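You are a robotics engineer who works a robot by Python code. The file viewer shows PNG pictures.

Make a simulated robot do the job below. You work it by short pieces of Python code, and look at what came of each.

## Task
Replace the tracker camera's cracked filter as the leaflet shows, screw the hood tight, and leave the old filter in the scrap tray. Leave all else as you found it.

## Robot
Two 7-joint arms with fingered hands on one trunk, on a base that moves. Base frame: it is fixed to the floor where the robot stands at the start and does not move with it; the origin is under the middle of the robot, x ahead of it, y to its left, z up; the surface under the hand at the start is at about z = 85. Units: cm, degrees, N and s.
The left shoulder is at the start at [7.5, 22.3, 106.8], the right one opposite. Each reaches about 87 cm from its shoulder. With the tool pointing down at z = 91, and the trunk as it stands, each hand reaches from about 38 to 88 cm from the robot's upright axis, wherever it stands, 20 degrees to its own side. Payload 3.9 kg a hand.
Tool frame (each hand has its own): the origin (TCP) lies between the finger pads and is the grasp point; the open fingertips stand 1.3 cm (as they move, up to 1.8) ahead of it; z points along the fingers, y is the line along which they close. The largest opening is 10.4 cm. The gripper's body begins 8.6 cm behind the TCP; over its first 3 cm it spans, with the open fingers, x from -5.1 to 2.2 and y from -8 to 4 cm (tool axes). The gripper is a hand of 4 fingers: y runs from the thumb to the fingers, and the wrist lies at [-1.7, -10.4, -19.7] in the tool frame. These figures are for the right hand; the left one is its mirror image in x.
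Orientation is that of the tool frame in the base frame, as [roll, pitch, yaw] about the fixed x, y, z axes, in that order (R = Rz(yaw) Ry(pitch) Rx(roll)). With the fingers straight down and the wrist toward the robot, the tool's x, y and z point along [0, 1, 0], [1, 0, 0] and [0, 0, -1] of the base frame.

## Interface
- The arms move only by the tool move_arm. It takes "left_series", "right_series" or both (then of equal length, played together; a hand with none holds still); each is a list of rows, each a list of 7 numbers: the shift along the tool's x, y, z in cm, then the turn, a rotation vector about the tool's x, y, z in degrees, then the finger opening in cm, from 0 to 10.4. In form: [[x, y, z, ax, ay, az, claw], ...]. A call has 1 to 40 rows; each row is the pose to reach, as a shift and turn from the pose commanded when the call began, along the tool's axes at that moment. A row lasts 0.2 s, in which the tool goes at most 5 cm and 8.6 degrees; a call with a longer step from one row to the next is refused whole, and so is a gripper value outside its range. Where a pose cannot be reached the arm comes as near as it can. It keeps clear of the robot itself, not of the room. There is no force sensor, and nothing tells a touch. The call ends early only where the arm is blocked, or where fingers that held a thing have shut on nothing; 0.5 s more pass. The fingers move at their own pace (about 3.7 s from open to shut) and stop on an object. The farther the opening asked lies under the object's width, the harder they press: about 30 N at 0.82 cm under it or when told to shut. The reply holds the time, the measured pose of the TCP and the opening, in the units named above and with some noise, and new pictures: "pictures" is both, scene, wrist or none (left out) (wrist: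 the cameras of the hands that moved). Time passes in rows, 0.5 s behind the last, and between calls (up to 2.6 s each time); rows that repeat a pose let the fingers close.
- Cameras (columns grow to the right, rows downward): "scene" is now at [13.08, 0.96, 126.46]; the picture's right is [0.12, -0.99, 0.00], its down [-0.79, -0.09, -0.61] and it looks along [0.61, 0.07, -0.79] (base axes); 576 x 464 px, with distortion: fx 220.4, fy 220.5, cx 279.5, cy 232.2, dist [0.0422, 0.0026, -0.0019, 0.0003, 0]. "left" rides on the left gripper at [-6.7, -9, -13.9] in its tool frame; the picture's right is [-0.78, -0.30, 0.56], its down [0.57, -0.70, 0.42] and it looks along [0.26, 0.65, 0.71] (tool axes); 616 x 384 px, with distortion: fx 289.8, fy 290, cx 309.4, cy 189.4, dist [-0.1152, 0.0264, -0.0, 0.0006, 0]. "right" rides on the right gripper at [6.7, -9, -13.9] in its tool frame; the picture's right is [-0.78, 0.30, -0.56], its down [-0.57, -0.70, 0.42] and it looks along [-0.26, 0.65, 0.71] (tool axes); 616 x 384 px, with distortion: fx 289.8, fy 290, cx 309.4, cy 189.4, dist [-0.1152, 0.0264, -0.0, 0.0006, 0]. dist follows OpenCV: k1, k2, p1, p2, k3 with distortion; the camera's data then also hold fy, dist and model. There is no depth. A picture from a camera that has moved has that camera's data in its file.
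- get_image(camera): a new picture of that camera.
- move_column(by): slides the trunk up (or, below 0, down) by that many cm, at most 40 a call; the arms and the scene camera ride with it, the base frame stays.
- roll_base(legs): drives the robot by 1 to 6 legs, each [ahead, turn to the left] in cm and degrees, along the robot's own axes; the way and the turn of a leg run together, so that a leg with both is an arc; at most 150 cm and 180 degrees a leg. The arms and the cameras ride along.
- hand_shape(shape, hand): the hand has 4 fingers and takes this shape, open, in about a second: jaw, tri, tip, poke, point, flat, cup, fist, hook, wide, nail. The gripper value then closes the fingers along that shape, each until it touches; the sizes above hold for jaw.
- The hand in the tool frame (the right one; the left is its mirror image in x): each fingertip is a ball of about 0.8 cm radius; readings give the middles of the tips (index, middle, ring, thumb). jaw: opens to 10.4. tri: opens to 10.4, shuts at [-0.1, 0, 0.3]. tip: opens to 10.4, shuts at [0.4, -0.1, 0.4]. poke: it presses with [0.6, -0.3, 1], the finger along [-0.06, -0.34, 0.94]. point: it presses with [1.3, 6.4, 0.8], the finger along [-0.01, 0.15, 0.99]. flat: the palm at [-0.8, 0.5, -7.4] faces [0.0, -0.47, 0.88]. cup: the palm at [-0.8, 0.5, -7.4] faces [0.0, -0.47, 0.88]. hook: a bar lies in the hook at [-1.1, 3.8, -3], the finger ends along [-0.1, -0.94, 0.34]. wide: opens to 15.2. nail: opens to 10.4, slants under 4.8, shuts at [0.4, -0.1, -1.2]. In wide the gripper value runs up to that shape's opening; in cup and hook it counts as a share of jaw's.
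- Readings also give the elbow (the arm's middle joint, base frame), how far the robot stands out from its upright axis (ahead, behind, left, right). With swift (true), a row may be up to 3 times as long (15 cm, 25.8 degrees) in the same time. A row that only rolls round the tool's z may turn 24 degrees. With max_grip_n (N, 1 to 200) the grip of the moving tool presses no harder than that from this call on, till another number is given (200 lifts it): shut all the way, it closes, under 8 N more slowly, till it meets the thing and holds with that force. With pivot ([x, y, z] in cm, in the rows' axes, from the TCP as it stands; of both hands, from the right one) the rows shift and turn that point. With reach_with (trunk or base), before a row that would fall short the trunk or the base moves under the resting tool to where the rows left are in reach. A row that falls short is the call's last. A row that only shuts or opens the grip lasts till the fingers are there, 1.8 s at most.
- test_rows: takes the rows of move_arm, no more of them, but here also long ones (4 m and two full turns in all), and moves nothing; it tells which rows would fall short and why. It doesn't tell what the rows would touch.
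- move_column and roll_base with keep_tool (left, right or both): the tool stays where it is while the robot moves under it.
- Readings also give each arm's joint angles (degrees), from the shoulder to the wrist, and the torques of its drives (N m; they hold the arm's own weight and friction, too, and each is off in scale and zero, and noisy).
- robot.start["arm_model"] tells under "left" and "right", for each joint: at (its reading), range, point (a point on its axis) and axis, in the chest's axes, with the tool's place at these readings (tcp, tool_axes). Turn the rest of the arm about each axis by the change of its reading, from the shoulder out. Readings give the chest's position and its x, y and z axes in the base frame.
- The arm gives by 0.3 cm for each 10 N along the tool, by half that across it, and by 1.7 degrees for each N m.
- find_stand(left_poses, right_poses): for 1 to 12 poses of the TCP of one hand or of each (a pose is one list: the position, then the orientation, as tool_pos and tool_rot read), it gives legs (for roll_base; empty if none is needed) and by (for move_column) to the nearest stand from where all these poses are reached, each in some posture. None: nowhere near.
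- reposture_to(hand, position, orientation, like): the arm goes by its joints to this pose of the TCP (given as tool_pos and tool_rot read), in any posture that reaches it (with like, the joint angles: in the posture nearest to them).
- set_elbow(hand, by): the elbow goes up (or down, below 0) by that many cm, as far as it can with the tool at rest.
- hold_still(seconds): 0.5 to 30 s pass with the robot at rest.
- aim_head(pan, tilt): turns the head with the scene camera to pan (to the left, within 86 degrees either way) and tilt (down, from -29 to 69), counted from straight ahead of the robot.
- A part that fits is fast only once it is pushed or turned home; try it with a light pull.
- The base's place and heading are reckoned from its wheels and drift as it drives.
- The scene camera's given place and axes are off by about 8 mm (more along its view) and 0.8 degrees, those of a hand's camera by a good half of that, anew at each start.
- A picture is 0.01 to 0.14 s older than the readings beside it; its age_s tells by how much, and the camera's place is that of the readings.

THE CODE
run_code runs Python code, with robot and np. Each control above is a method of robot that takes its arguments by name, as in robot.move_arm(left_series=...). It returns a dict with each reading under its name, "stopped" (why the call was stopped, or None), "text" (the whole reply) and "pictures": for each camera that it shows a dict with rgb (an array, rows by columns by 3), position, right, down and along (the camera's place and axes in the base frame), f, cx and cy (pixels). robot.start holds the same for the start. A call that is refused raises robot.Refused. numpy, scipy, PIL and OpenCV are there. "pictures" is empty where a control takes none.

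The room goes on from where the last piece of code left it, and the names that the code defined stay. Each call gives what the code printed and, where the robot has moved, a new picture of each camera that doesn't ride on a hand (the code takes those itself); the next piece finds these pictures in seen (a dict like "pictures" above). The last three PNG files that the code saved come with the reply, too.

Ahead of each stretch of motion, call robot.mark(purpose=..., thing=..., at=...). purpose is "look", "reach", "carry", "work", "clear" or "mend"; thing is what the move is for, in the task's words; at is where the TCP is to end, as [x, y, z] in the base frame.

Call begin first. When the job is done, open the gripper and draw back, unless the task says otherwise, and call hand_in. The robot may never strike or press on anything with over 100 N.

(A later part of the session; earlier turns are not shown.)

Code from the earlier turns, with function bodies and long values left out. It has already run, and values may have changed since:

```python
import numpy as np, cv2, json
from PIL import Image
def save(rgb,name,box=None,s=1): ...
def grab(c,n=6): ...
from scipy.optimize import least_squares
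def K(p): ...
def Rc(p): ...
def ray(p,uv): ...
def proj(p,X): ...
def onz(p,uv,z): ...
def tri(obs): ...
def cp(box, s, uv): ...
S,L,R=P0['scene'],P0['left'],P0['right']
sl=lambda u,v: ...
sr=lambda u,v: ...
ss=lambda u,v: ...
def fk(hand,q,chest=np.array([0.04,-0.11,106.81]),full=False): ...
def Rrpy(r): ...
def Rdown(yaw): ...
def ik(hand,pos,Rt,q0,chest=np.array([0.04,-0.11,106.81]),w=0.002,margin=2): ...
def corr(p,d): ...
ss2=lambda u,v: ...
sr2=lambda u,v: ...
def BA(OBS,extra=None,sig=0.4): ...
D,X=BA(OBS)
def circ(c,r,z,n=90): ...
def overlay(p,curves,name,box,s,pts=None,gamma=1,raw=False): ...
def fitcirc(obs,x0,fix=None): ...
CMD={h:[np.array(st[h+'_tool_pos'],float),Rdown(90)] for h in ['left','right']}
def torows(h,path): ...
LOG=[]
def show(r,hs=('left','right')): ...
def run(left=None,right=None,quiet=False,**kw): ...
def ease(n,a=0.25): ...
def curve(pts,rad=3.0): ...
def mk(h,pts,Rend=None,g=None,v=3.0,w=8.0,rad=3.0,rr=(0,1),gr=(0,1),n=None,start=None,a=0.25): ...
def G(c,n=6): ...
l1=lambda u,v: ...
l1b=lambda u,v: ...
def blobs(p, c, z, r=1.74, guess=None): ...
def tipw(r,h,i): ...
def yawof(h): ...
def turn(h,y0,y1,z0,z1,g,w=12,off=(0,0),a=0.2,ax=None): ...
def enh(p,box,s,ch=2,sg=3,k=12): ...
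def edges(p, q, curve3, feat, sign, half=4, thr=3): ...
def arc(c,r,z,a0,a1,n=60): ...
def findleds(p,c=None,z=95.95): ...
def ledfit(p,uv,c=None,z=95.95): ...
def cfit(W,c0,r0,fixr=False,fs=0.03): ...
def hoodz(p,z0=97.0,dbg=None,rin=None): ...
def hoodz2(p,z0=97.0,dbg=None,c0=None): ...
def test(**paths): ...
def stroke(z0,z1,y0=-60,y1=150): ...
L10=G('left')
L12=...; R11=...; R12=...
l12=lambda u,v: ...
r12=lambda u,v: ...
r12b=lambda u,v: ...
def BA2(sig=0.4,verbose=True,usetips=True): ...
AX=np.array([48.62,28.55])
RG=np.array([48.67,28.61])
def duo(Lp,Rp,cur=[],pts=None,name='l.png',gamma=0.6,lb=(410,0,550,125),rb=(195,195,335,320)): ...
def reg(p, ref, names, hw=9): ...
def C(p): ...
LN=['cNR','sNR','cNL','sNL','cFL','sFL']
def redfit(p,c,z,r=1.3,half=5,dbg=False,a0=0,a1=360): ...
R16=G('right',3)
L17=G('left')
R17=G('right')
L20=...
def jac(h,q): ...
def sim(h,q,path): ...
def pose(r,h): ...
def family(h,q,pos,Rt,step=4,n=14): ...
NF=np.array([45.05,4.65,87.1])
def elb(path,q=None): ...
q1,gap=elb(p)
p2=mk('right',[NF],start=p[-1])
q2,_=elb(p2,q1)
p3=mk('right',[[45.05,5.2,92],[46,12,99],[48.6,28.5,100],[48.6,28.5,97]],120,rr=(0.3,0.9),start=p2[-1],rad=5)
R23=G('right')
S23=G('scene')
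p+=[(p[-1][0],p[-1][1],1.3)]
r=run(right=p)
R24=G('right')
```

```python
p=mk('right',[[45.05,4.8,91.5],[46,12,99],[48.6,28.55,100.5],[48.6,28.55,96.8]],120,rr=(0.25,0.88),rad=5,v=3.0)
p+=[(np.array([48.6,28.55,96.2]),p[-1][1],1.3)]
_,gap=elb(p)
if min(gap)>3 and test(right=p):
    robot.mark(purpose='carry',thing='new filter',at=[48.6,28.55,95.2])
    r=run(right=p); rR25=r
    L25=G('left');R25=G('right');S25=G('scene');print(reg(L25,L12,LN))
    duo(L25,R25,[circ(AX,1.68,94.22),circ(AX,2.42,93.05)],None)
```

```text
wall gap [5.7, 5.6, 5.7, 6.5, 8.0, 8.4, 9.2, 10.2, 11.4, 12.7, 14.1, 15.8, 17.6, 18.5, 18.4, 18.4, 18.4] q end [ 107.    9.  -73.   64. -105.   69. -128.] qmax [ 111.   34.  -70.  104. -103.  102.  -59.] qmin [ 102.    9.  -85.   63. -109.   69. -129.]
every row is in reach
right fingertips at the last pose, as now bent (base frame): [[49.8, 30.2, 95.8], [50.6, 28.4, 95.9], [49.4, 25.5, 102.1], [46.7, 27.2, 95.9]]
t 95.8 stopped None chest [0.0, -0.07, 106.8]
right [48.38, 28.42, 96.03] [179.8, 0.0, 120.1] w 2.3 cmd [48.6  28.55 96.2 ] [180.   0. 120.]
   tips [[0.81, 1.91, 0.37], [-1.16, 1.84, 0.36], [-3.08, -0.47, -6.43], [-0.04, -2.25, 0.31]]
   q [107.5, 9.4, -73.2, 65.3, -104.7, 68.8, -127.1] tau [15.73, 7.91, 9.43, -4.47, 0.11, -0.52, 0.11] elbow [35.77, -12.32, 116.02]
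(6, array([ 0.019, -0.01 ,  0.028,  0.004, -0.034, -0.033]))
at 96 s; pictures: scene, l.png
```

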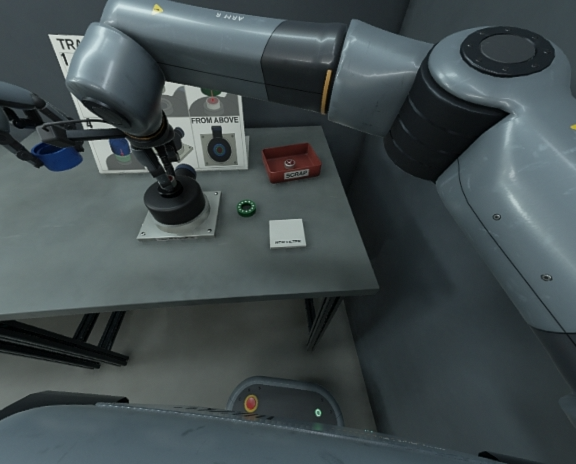

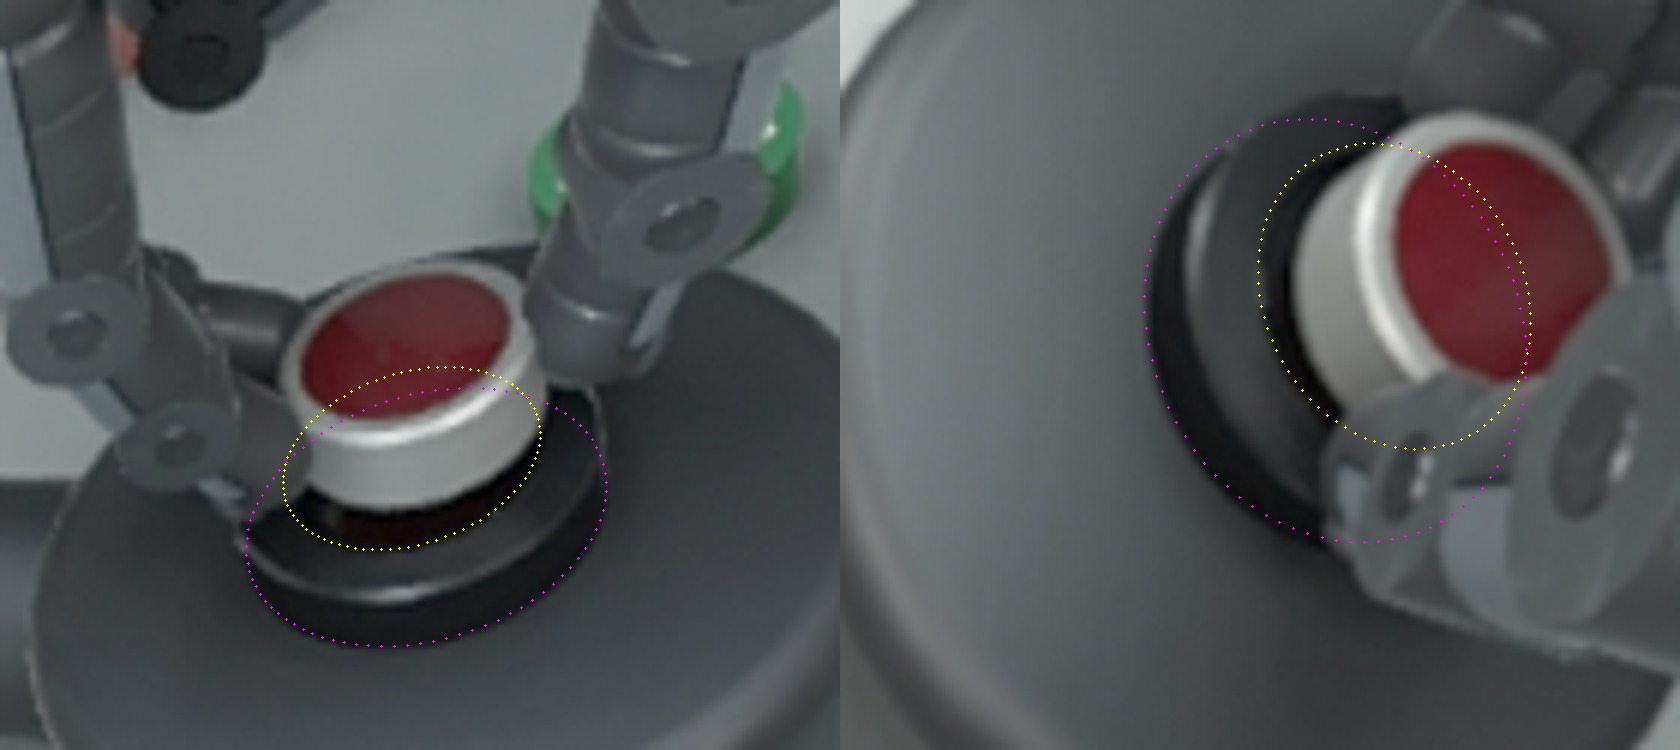

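```python
def bossfit(p,a0=-60,a1=60):
    q=C(p); a=np.asarray(p['rgb'],float).mean(2); c=AX
    az=np.degrees(np.arctan2(q['position'][1]-c[1],q['position'][0]-c[0]))
    for it in range(2):
        E=edges(p,q,arc(c,2.42,93.05,az+a0,az+a1,60),a,+1,half=3.5 if it==0 else 2,thr=1.5)
        x,res=cfit(onz(q,E,93.05),c,2.42,True); c=x[:2]
    return c,res,len(E)
def regboss(p,a0=-60,a1=40):
    p.pop('fixed',None); c,res,n=bossfit(p,a0,a1); q=C(p)
    p['fixed']={k:q[k] for k in ['right','down','along']}; p['fixed']['position']=q['position']+np.r_[AX-c,0]
    return (AX-c).round(3),round(res,3),n
print('left boss',bossfit(L25),bossfit(L20))
for x in (R17,R25): print(regboss(x))
def disc3d(views,c,z,r=1.3,ch=1,sign=+1,thr=5,half=6):
    Es=[]
    for p in views:
        q=C(p); feat=np.asarray(p['rgb'],float)[...,ch]; cc=c; rr=r
        for it in range(2):
            E=edges(p,q,arc(cc,rr,z,0,360,90),feat,sign,half=half if it==0 else 2.5,thr=thr)
            W=onz(q,E,z); x,res=cfit(W,cc,rr); cc=x[:2]; rr=x[2]
        Es.append((q,E[abs(np.hypot(*(W[:,:2]-cc).T)-rr)<0.1]))
    def f(x):
        n=np.array([x[3],x[4],1]);n/=np.linalg.norm(n);out=[]
        for k,(q,E) in enumerate(Es):
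            d=ray(q,E);t=((x[:3]-q['position'])@n)/(d@n);W=q['position']+d*t[:,None]
            out+=list(np.linalg.norm(W-x[:3],axis=1)-x[5+k])
        return out
    s=least_squares(f,[c[0],c[1],z,0,0]+[r]*len(Es),loss='soft_l1',f_scale=0.01)
    print('centre',s.x[:3].round(3),'tilt deg',np.degrees(s.x[3:5]).round(1),'r',s.x[5:].round(3),'res',np.median(np.abs(s.fun)).round(3)); return s.x
o=disc3d([L17,R17],[48.67,28.53],95.22)
n_=disc3d([L25,R25],[48.45,28.4],96.0)
print('bottom centre',n_[:3]-1.42*np.array([n_[3],n_[4],1]))
```

```text
left boss (array([48.56518925, 28.62000859]), np.float64(0.009179435992125562), 60) (array([48.57526889, 28.61696179]), np.float64(0.006173812997528838), 60)
(array([0.136, 0.001]), np.float64(0.007), 57)
(array([0.064, 0.109]), np.float64(0.005), 60)
centre [48.696 28.556 95.29 ] tilt deg [-1.2 -0. ] r [1.302 1.303] res 0.028
centre [48.46  28.447 96.243] tilt deg [-0.7 -0.5] r [1.299 1.246] res 0.014
bottom centre [48.47622603 28.45963668 94.8225591 ]
at 96 s; pictures: none, as the robot has not moved
```

```python
Rr=CMD['right'][1]
p=[(np.array(x),Rr,1.3) for x in [(48.74,28.62,96.1),(48.79,28.64,95.85),(48.79,28.64,95.55),(48.79,28.64,95.3),(48.79,28.64,95.15)]]
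r=run(right=p); rR26=r
L26=G('left');R26=G('right');reg(L26,L12,LN);print(regboss(R26))
duo(L26,R26,[circ(AX,1.68,94.22)],None)
n_=disc3d([L26,R26],[48.65,28.55],95.3)
```

```text
t 96.8 stopped None chest [-0.06, -0.1, 106.81]
right [48.73, 28.44, 95.57] [179.6, -0.1, 120.0] w 2.31 cmd [48.79 28.64 95.15] [180.   0. 120.]
   tips [[0.81, 1.91, 0.37], [-1.16, 1.84, 0.36], [-3.08, -0.47, -6.43], [-0.09, -2.14, 0.35]]
   q [107.0, 8.9, -73.7, 64.8, -105.1, 68.0, -127.0] tau [12.64, 5.14, 6.07, -3.4, 0.24, -0.26, 0.11] elbow [35.47, -12.4, 115.8]
(array([ 0.109, -0.06 ]), np.float64(0.006), 60)
centre [48.692 28.558 95.638] tilt deg [-0.9  0.2] r [1.289 1.248] res 0.018
at 97 s; pictures: scene, l.png
```

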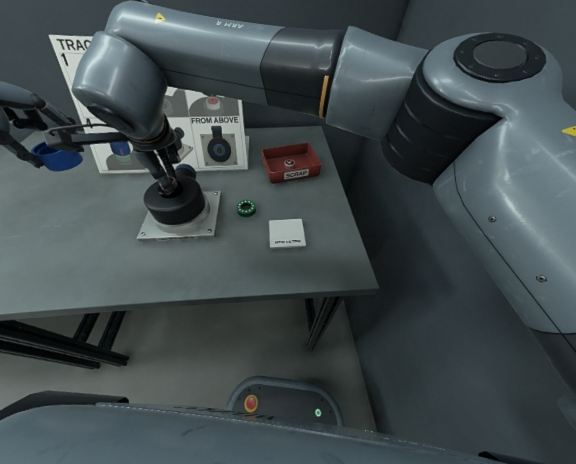

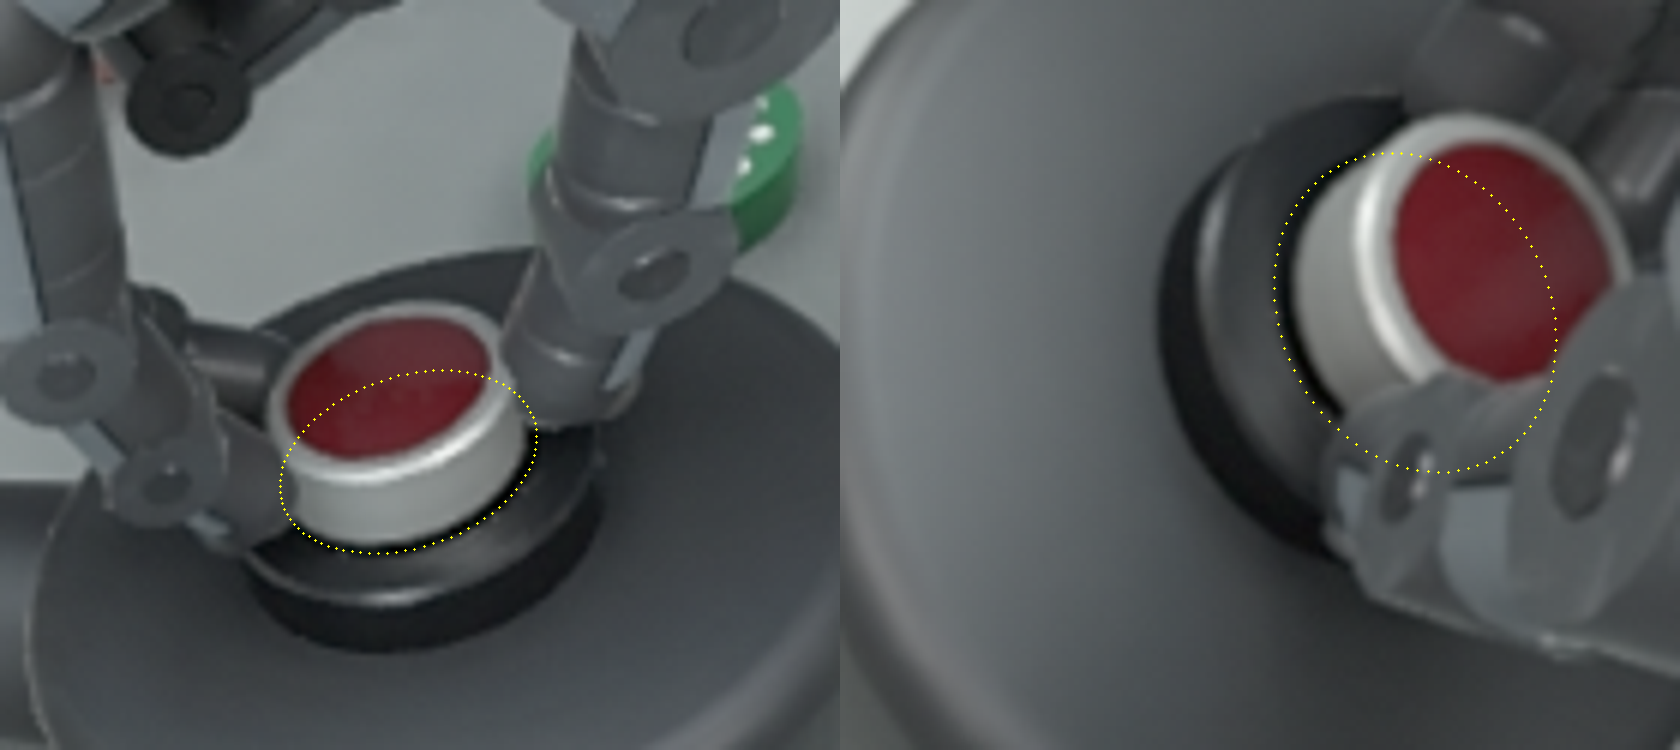

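```python
p=[(np.array(x),Rr,g) for x,g in [((48.70,28.63,95.5),1.3),((48.68,28.63,95.42),1.3),((48.68,28.63,95.42),4.0)]]
r=run(right=p); rR27=r
L27=G('left');R27=G('right');reg(L27,L12,LN);print(regboss(R27))
duo(L27,R27,[circ(AX,1.68,94.22)],None)
n_=disc3d([L27,R27],[48.65,28.55],95.3)
```

```text
t 98.6 stopped None chest [-0.01, -0.06, 106.8]
right [48.7, 28.68, 95.37] [179.8, -0.1, 120.1] w 3.87 cmd [48.68 28.63 95.42] [180.   0. 120.]
   tips [[0.89, 2.84, 0.38], [-1.03, 2.81, 0.35], [-2.99, -0.74, -5.5], [-0.07, -2.92, 0.36]]
   q [107.0, 8.8, -73.8, 64.7, -105.0, 68.1, -127.1] tau [15.15, 7.29, 9.02, -3.34, 0.13, -0.37, 0.12] elbow [35.4, -12.23, 116.04]
(array([0.084, 0.013]), np.float64(0.003), 56)
centre [48.553 28.599 95.3  ] tilt deg [-1.3 -0.5] r [1.298 1.269] res 0.027
at 99 s; pictures: scene, l.png
```

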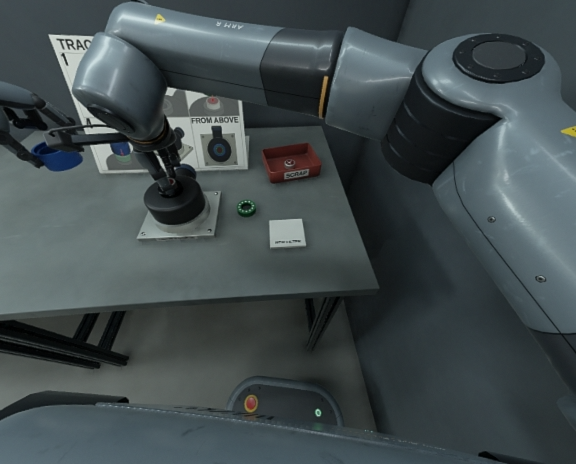

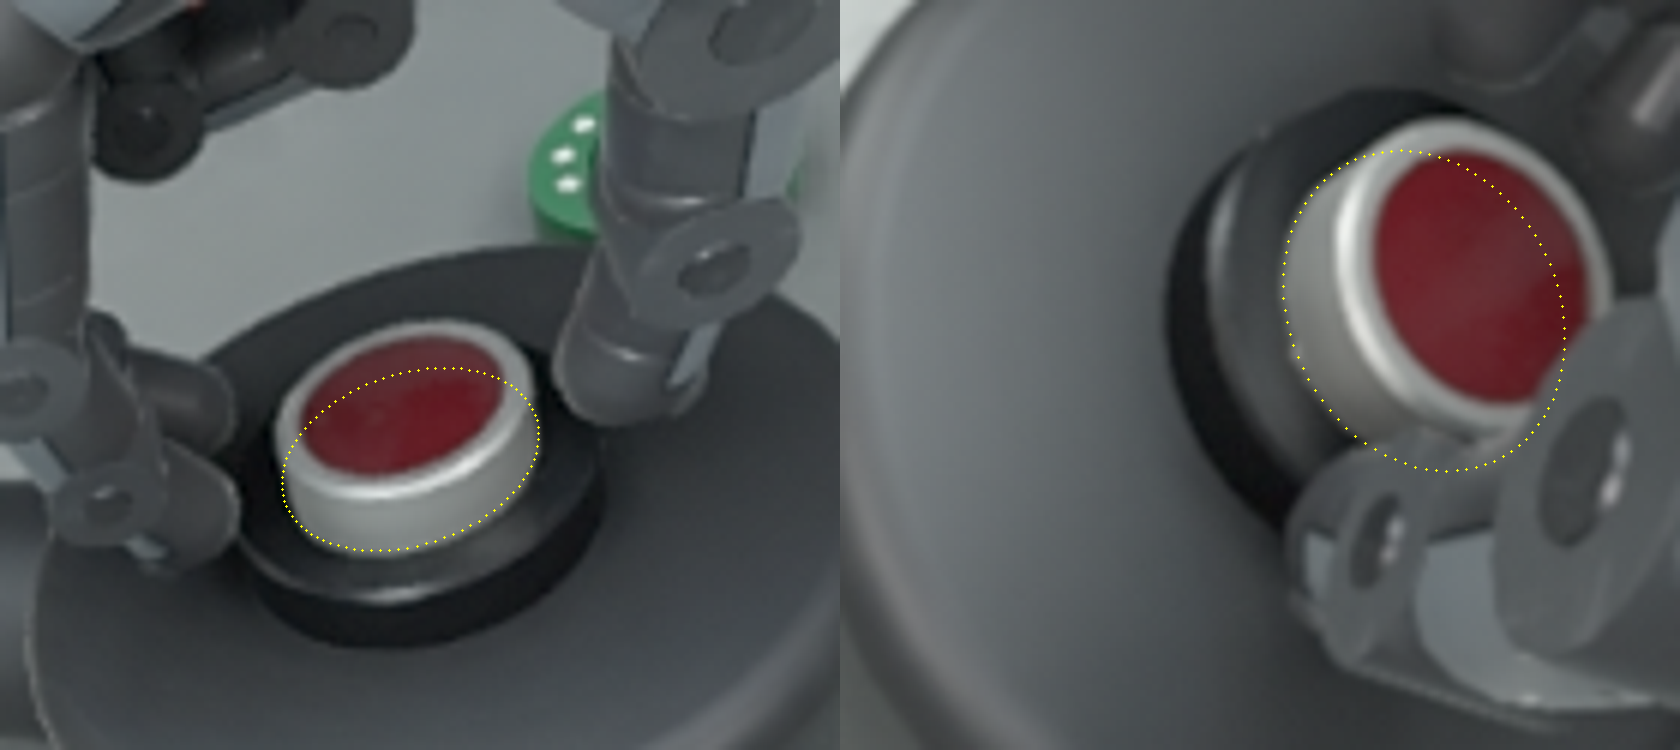

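```python
for x in (R16,R22,R23,L20): print(ledfit(x,findleds(x,[51.85,13.5],86.55),[51.85,13.5],86.55)[0].round(2))
RP=np.array([51.92,13.57,86.35])
p=mk('right',[[48.68,28.63,100],[51.92,13.57,97.5],RP+[0,0,1.2]],g=6.0,gr=(0.15,0.6),v=3.2,rad=5)
p+=[(RP+[0,0,0.45],Rr,6.0),(RP,Rr,6.0),(RP,Rr,2.8)]
_,gap=elb(p)
if min(gap)>3 and test(right=p):
    robot.mark(purpose='reach',thing='LED ring',at=RP.tolist())
    r=run(right=p); rR28=r;print(r['stands out'])
    L28=G('left');R28=G('right');reg(L28,L12,LN)
    duo(L28,R28,[],None)
    print(redfit(L27,[48.55,28.6],95.3),redfit(L28,[48.55,28.6],95.3))
```

```text
[51.79 13.42 13.95]
[51.92 13.43 13.84]
[51.8  13.51 13.9 ]
[51.93 13.67 14.2 ]
wall gap [18.5, 18.5, 17.1, 14.0, 11.1, 8.2, 5.6, 3.9, 3.5, 3.6, 3.7, 3.7, 3.8, 3.8, 3.8] q end [  92.   34.  -79.   91. -113.   60. -125.] qmax [ 109.   36.  -71.   91. -102.   71. -125.] qmin [  92.    9.  -79.   64. -113.   60. -131.]
every row is in reach
right fingertips at the last pose, as now bent (base frame): [[53.9, 15.6, 85.9], [54.9, 13.9, 85.9], [52.8, 10.5, 91.8], [49.4, 12.0, 86.0]]
t 103.0 stopped None chest [-0.03, 0.11, 106.67]
right [52.01, 13.53, 86.32] [179.9, -0.1, 120.1] w 3.87 cmd [51.92 13.57 86.35] [180.   0. 120.]
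   tips [[0.89, 2.84, 0.38], [-1.08, 2.66, 0.35], [-2.99, -0.68, -5.92], [-0.07, -2.92, 0.36]]
   q [91.7, 33.8, -78.9, 91.5, -113.3, 60.4, -125.4] tau [15.44, 4.6, 9.29, -3.25, 0.17, -0.4, 0.13] elbow [37.84, -26.42, 111.76]
[58.5, 23.5, 57.9, 32.7]
(array([48.506, 28.654,  1.33 ]), np.float64(0.015), 90) (array([48.541, 28.596,  1.293]), np.float64(0.01), 90)
at 103 s; pictures: scene, l.png
```

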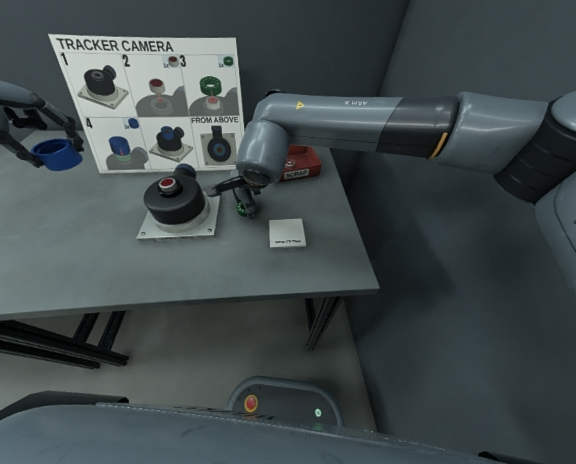

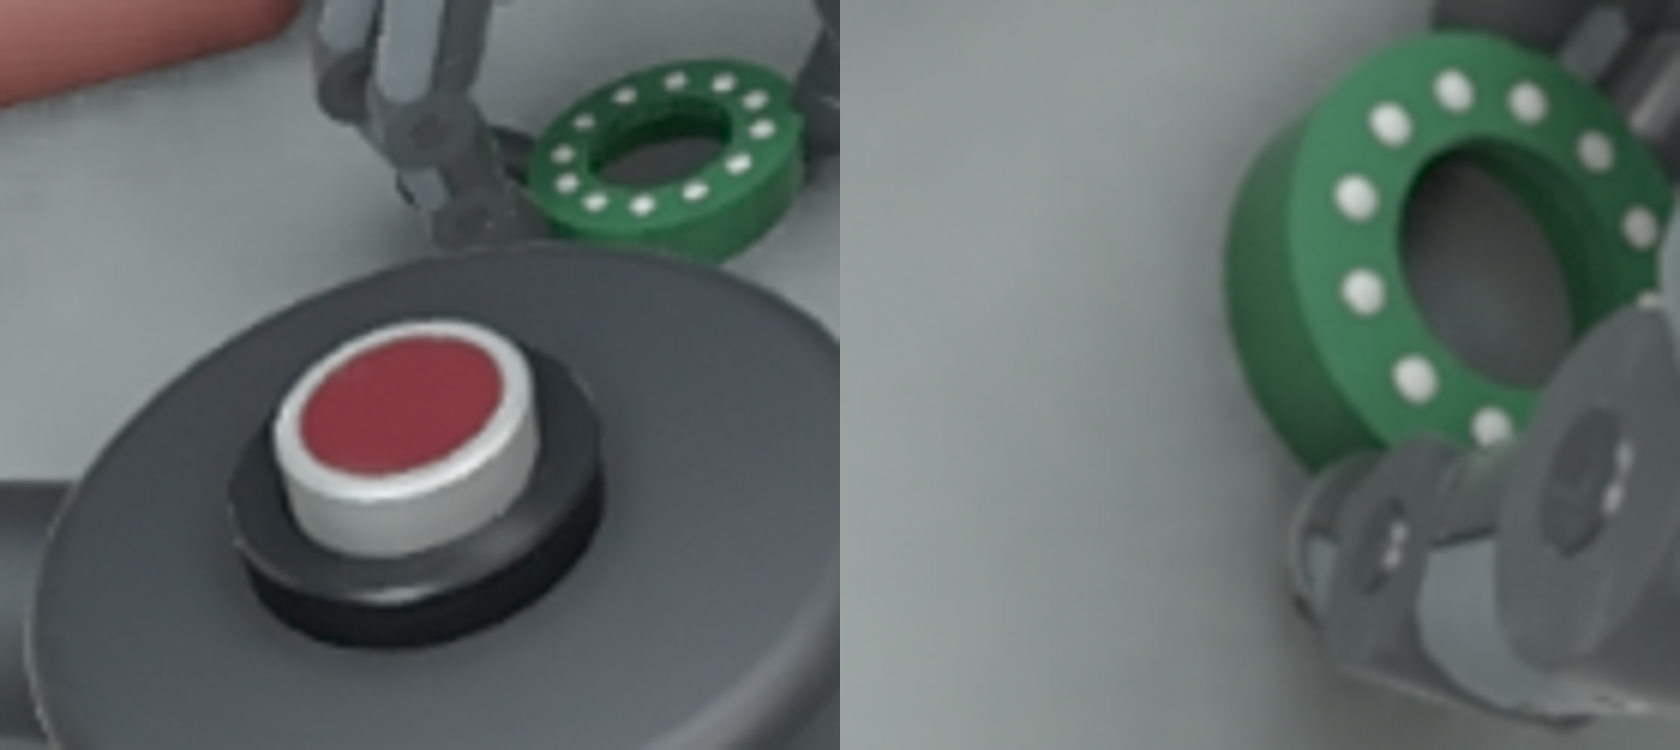

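```python
p=mk('right',[[51.92,13.57,98.5],[48.7,28.66,101],[48.7,28.66,97.8]],v=3.2,rad=5)
p+=[(np.array([48.7,28.66,97.25]),Rr,2.8)]
_,gap=elb(p)
if min(gap)>3 and test(right=p):
    robot.mark(purpose='carry',thing='LED ring',at=[48.7,28.66,95.45])
    r=run(right=p); rR29=r
    L29=G('left');R29=G('right');reg(L29,L12,LN);print(regboss(R29))
    duo(L29,R29,[circ(AX,2.42,93.05)],None)
def ring3d(views,c,z):
    ob=[]
    for p in views:
        uv=findleds(p,c,z); x,res=ledfit(p,uv,c,z); ob.append((C(p),uv[res<0.09])); 
    def f(v):
        t=np.radians(v[5]+30*np.arange(12)); d=1.748*np.c_[np.cos(t),np.sin(t)]
        P=np.c_[v[0]+d[:,0],v[1]+d[:,1],v[2]-d@v[3:5]];out=[]
        for q,uv in ob:
            e=uv[:,None]-proj(q,P)[None]; out+=list(e[np.arange(len(uv)),np.argmin((e**2).sum(2),1)].ravel())
        return out
    s=least_squares(f,[x[0],x[1],z,0,0,x[2]],loss='soft_l1',f_scale=0.3)
    print('ring',s.x[:3].round(3),'tilt',np.degrees(s.x[3:5]).round(1),'n',[len(o[1]) for o in ob],'res',np.median(np.abs(s.fun)).round(2)); return s.x
R12b=dict(R12);print(regboss(R12b));ring3d([L12,R12b],RG,95.72)
v=ring3d([L29,R29],[48.55,28.55],97.5)
```

```text
wall gap [3.7, 3.6, 3.5, 3.5, 4.5, 6.8, 9.7, 12.8, 15.9, 18.4, 18.6, 18.6, 18.6] q end [ 108.    9.  -73.   63. -104.   69. -129.] qmax [ 110.   36.  -71.   91. -102.   72. -126.] qmin [  92.    9.  -79.   63. -113.   61. -131.]
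every row is in reach
right fingertips at the last pose, as now bent (base frame): [[50.6, 30.7, 96.8], [51.5, 28.9, 96.8], [49.5, 25.6, 103.1], [46.1, 27.1, 96.9]]
t 106.1 stopped None chest [-0.01, 0.11, 106.67]
right [48.66, 28.57, 97.23] [179.8, -0.1, 120.1] w 3.86 cmd [48.7  28.66 97.25] [180.   0. 120.]
   tips [[0.89, 2.84, 0.38], [-1.16, 2.57, 0.4], [-2.99, -0.45, -6.37], [-0.07, -2.92, 0.36]]
   q [108.6, 9.2, -72.8, 63.9, -103.5, 69.3, -128.2] tau [14.47, 7.33, 8.84, -4.15, 0.1, -0.51, 0.1] elbow [35.47, -12.25, 116.77]
(array([0.139, 0.085]), np.float64(0.006), 60)
(array([0.063, 0.046]), np.float64(0.004), 60)
ring [48.678 28.647 95.759] tilt [-0.2 -0. ] n [13, 12] res 0.22
ring [48.644 28.617 97.364] tilt [-0.2  0.8] n [14, 10] res 0.11
at 106 s; pictures: scene, l.png
```

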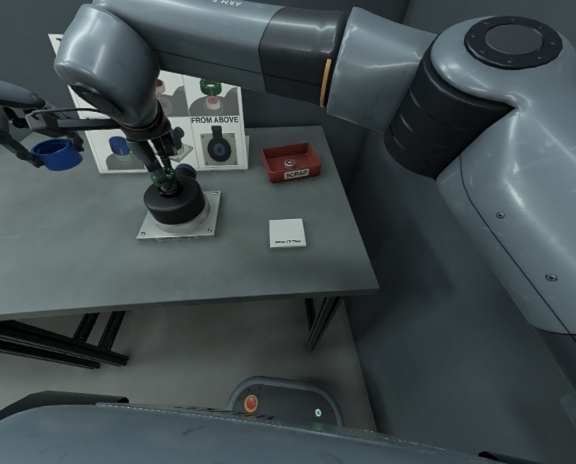

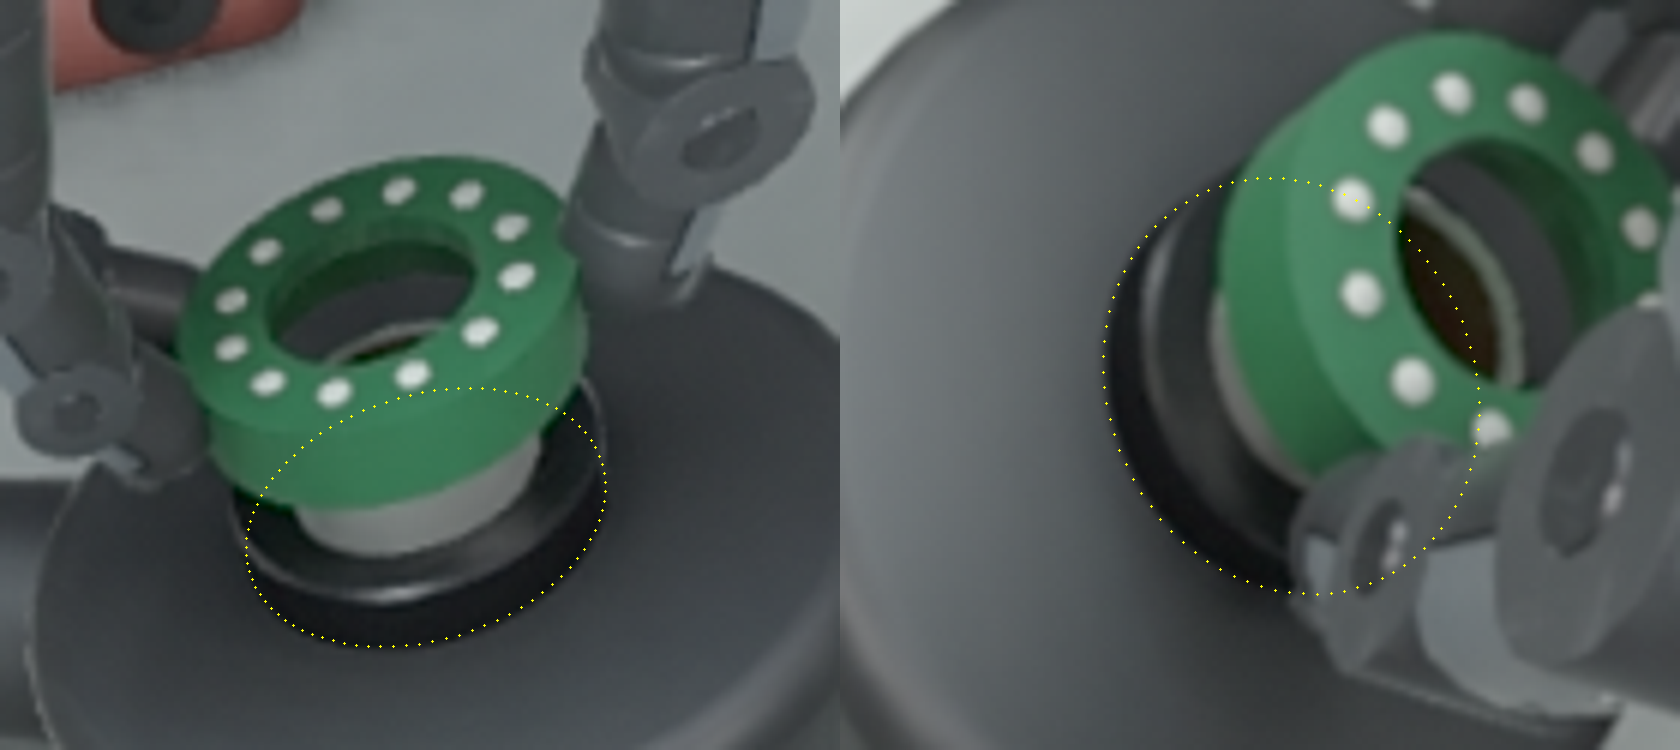

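```python
p=[(np.array([48.64,28.64,z]),Rr,2.8) for z in (97.05,96.7,96.35,96.0,95.7,95.52)]
r=run(right=p); rR30=r
L30=G('left');R30=G('right');reg(L30,L12,LN);print(regboss(R30))
duo(L30,R30,[],None)
v=ring3d([L30,R30],[48.58,28.58],95.76)
```

```text
t 107.8 stopped None chest [-0.05, 0.11, 106.68]
right [48.62, 28.65, 95.61] [179.8, -0.1, 120.1] w 3.87 cmd [48.64 28.64 95.52] [180.   0. 120.]
   tips [[0.89, 2.84, 0.38], [-1.16, 2.57, 0.4], [-2.99, -0.45, -6.37], [-0.07, -2.92, 0.36]]
   q [107.4, 9.0, -74.0, 64.7, -104.5, 68.0, -127.1] tau [14.22, 6.48, 7.97, -3.8, 0.16, -0.3, 0.12] elbow [35.59, -12.06, 116.03]
(array([0.066, 0.089]), np.float64(0.005), 56)
ring [48.683 28.543 95.759] tilt [-0.  -0.9] n [12, 9] res 0.23
at 108 s; pictures: scene, l.png
```

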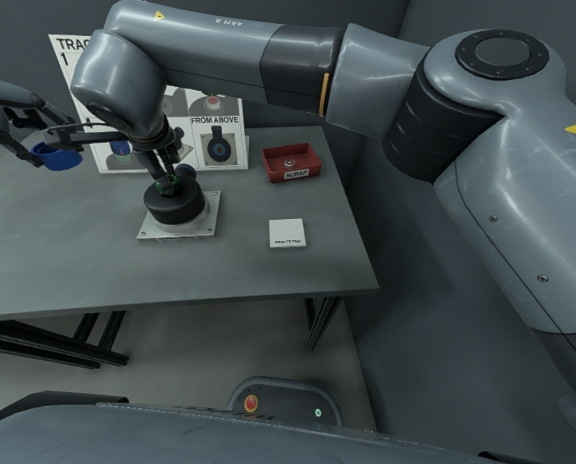

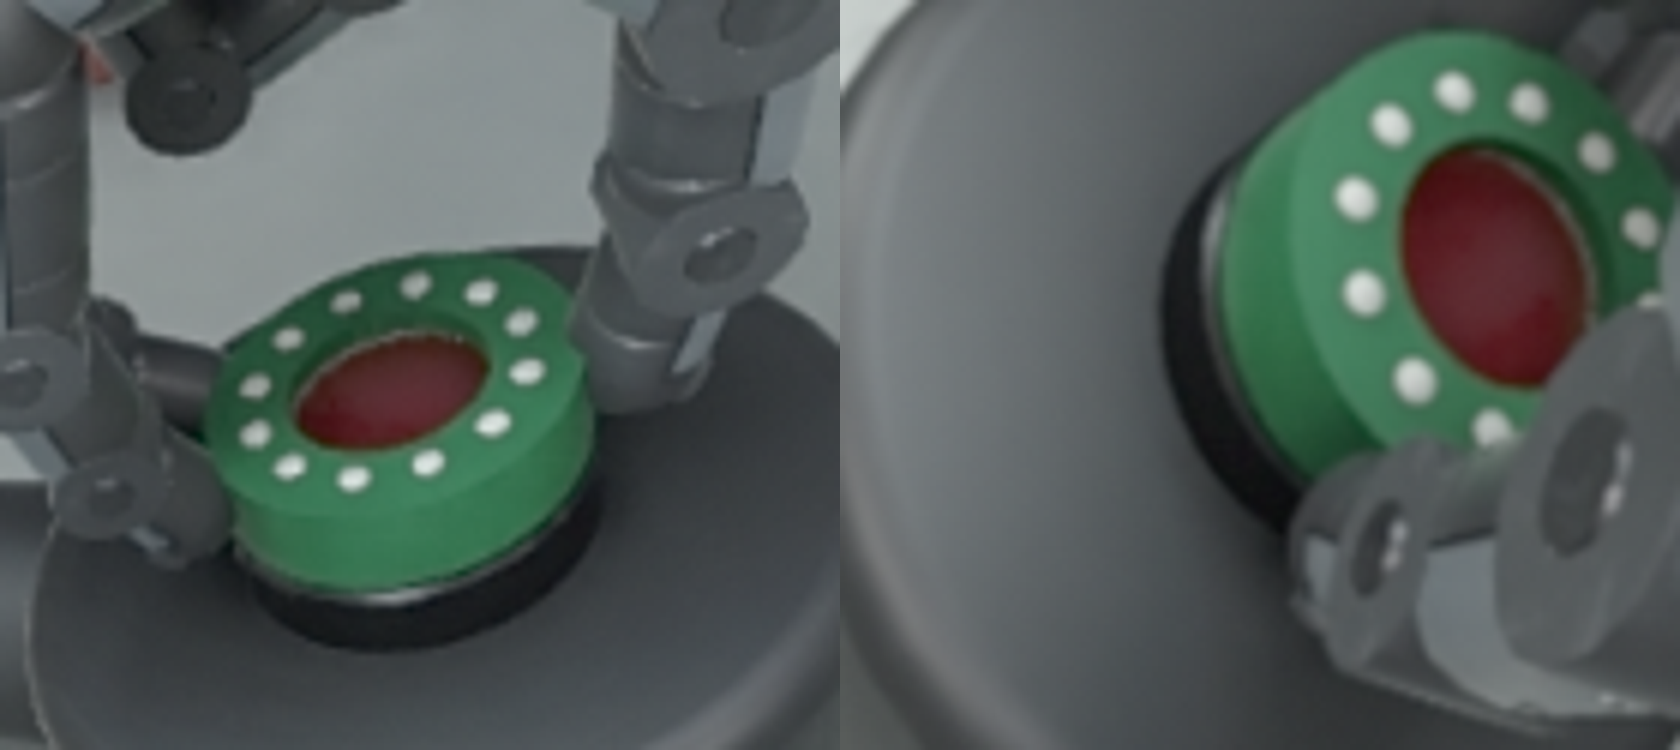

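```python
p=[(CMD['right'][0],Rr,5.8)]
p+=mk('right',[[48.64,28.64,103],[50.2,9.5,113.8]],90,5.8,rr=(0.15,0.9),v=3.4,rad=4.5,start=p[-1])
_,gap=elb(p)
if min(gap)>3 and test(right=p):
    robot.mark(purpose='clear',thing='LED ring',at=[50.2,9.5,113.8])
    r=run(right=p); rR31=r;print(r['stands out'])
    L31=G('left');R31=G('right');S31=G('scene');reg(L31,L12,LN)
    print(ledfit(L31,findleds(L31),z=95.759)[0],ledfit(L12,findleds(L12),z=95.759)[0])
    Image.fromarray(np.hstack([overlay(x,[],None,(430,25,530,120),8,gamma=0.6) for x in (L12,L31)])).save('l.png')
    Image.fromarray(np.hstack([overlay(x,[],None,(255,175,380,310),4,gamma=0.6) for x in (L10,L12,L31)])).save('l2.png')
    show(r,['left'])
```

```text
wall gap [18.5, 18.5, 18.6, 18.6, 18.1, 16.5, 14.5, 12.6, 10.8, 9.1, 7.6, 6.4, 6.1] q end [ 117.   38.  -67.   80.  -96.   95. -113.] qmax [ 117.   38.  -67.   80.  -96.   95. -111.] qmin [ 107.    9.  -74.   62. -104.   68. -130.]
every row is in reach
right fingertips at the last pose, as now bent (base frame): [[52.9, 10.3, 113.4], [52.7, 8.3, 113.4], [49.6, 6.4, 120.2], [47.2, 9.4, 113.5]]
t 111.8 stopped None chest [-0.03, 0.11, 106.68]
right [50.04, 9.41, 113.87] [-180.0, -0.3, 90.3] w 5.89 cmd [ 50.2   9.5 113.8] [180.   0.  90.]
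   tips [[1.07, 3.7, 0.39], [-1.14, 3.66, 0.39], [-3.02, -0.71, -5.34], [-0.03, -3.88, 0.29]]
   q [116.9, 38.4, -66.6, 80.5, -96.3, 95.2, -113.0] tau [14.5, 5.84, 8.06, -6.4, -0.03, -0.24, 0.11] elbow [33.27, -24.71, 124.83]
[57.1, 23.5, 57.9, 31.7]
[48.64972477 28.5424279  14.69643747] [48.64578435 28.66325249 14.08177139]
t 111.8 stopped None chest [-0.03, 0.11, 106.68]
left [48.1, 47.34, 100.97] [179.9, 0.0, 65.3] w 4.3 cmd [ 48.   47.5 101. ] [180.   0.  65.]
   tips [[-1.01, 3.2, 0.45], [1.14, 3.2, 0.36], [3.06, -0.53, -6.45], [-0.05, -3.27, 0.23]]
   q [-36.3, 95.7, 52.8, 104.9, 111.5, -69.0, -14.3] tau [8.89, 8.72, 9.36, -2.36, -0.88, 0.67, -0.23] elbow [5.17, 50.81, 111.75]
at 112 s; pictures: scene, l.png, l2.png
```

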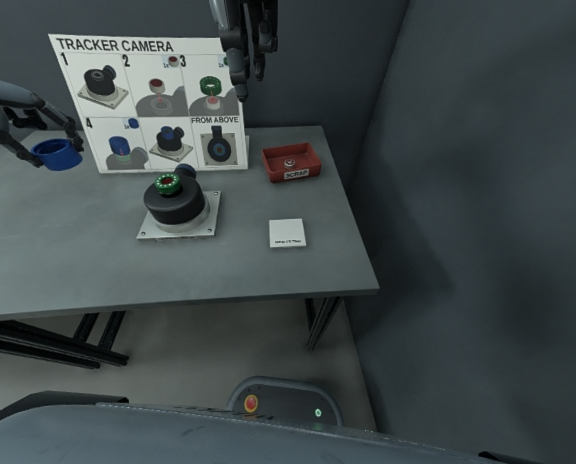

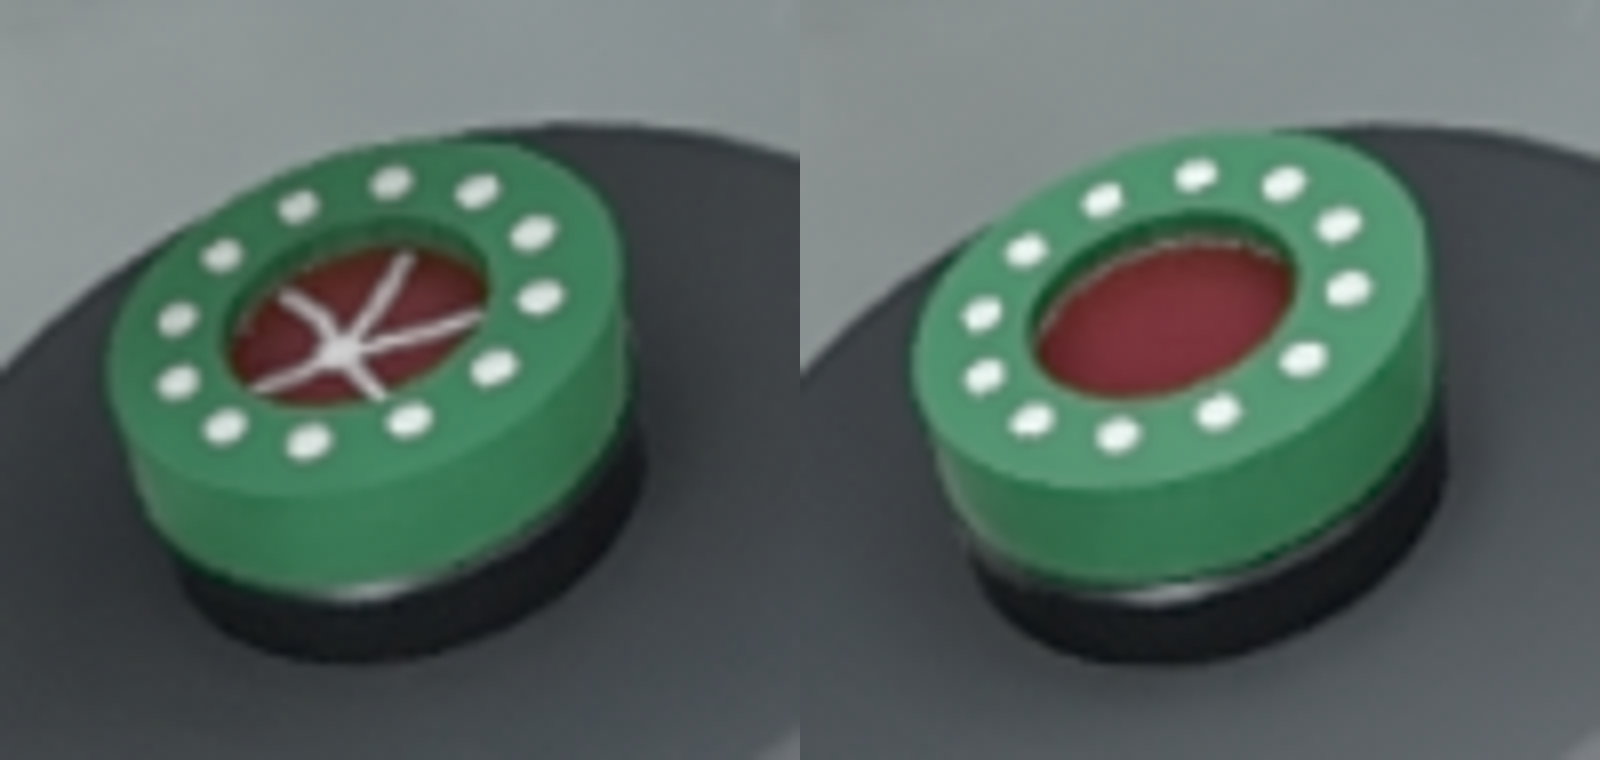

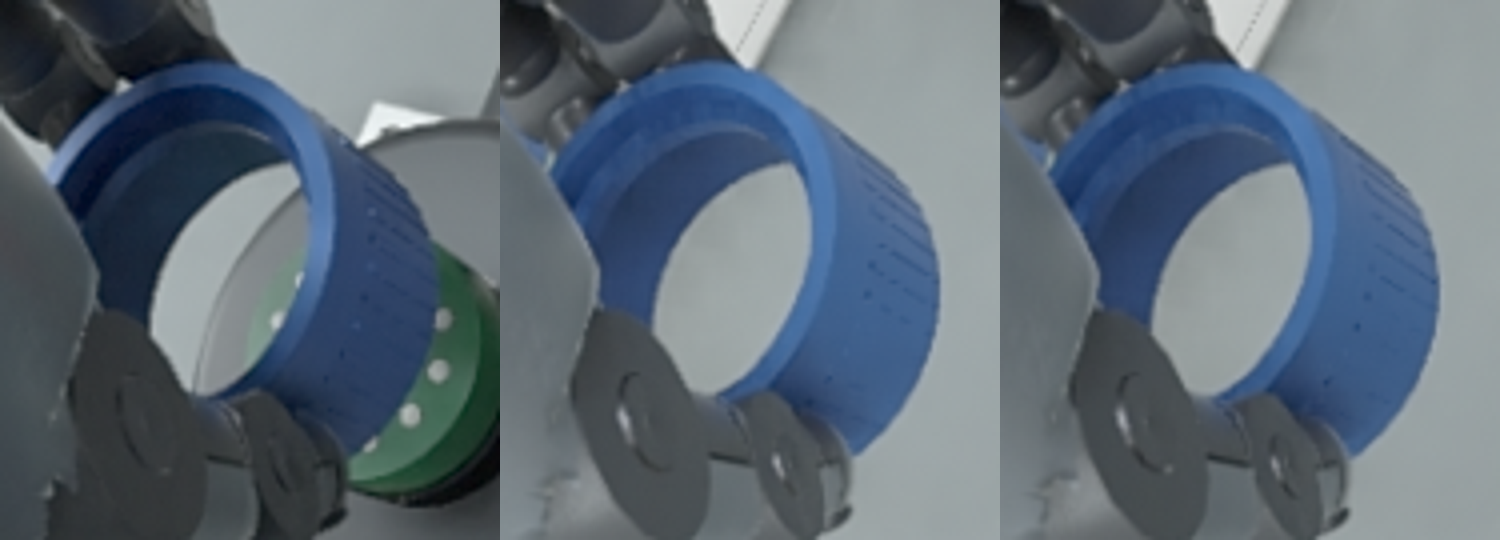

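```python
p=mk('left',[[48.53,28.52,101.3],[48.53,28.52,99.0]],150,rr=(0,0.88),v=3.0,rad=2.5,a=0.2)
p+=[(np.array([48.53,28.52,98.55]),p[-1][1],3.5)]
if test(left=p):
    robot.mark(purpose='carry',thing='hood',at=[48.53,28.52,96.05])
    r=run(left=p); rL32=r
    L32=G('left');S32=G('scene');R32=G('right')
    overlay(L32,[circ(AX,2.42,93.05)],'l.png',(230,150,450,384),5,gamma=0.6)
    overlay(S32,[circ(AX,2.42,93.05),circ(AX,2.9,96.4)],'s.png',(130,140,210,220),12,gamma=0.6);
```

```text
every row is in reach
left fingertips at the last pose, as now bent (base frame): [[51.1, 30.8, 98.1], [49.3, 31.8, 98.1], [45.8, 29.6, 104.9], [47.0, 25.6, 98.2]]
t 115.7 stopped None chest [-0.02, 0.11, 106.69]
left [48.73, 28.51, 98.43] [-179.9, -0.1, 149.8] w 4.3 cmd [48.53 28.52 98.55] [180.   0. 150.]
   tips [[-1.01, 3.2, 0.45], [1.14, 3.2, 0.36], [3.06, -0.53, -6.45], [-0.05, -3.27, 0.23]]
   q [-44.4, 130.7, 57.9, 129.0, 86.4, -91.3, 119.9] tau [12.49, 2.39, 7.66, -6.0, -2.02, -0.31, -0.27] elbow [16.2, 43.75, 123.33]
at 116 s; pictures: scene, l.png, s.png
```

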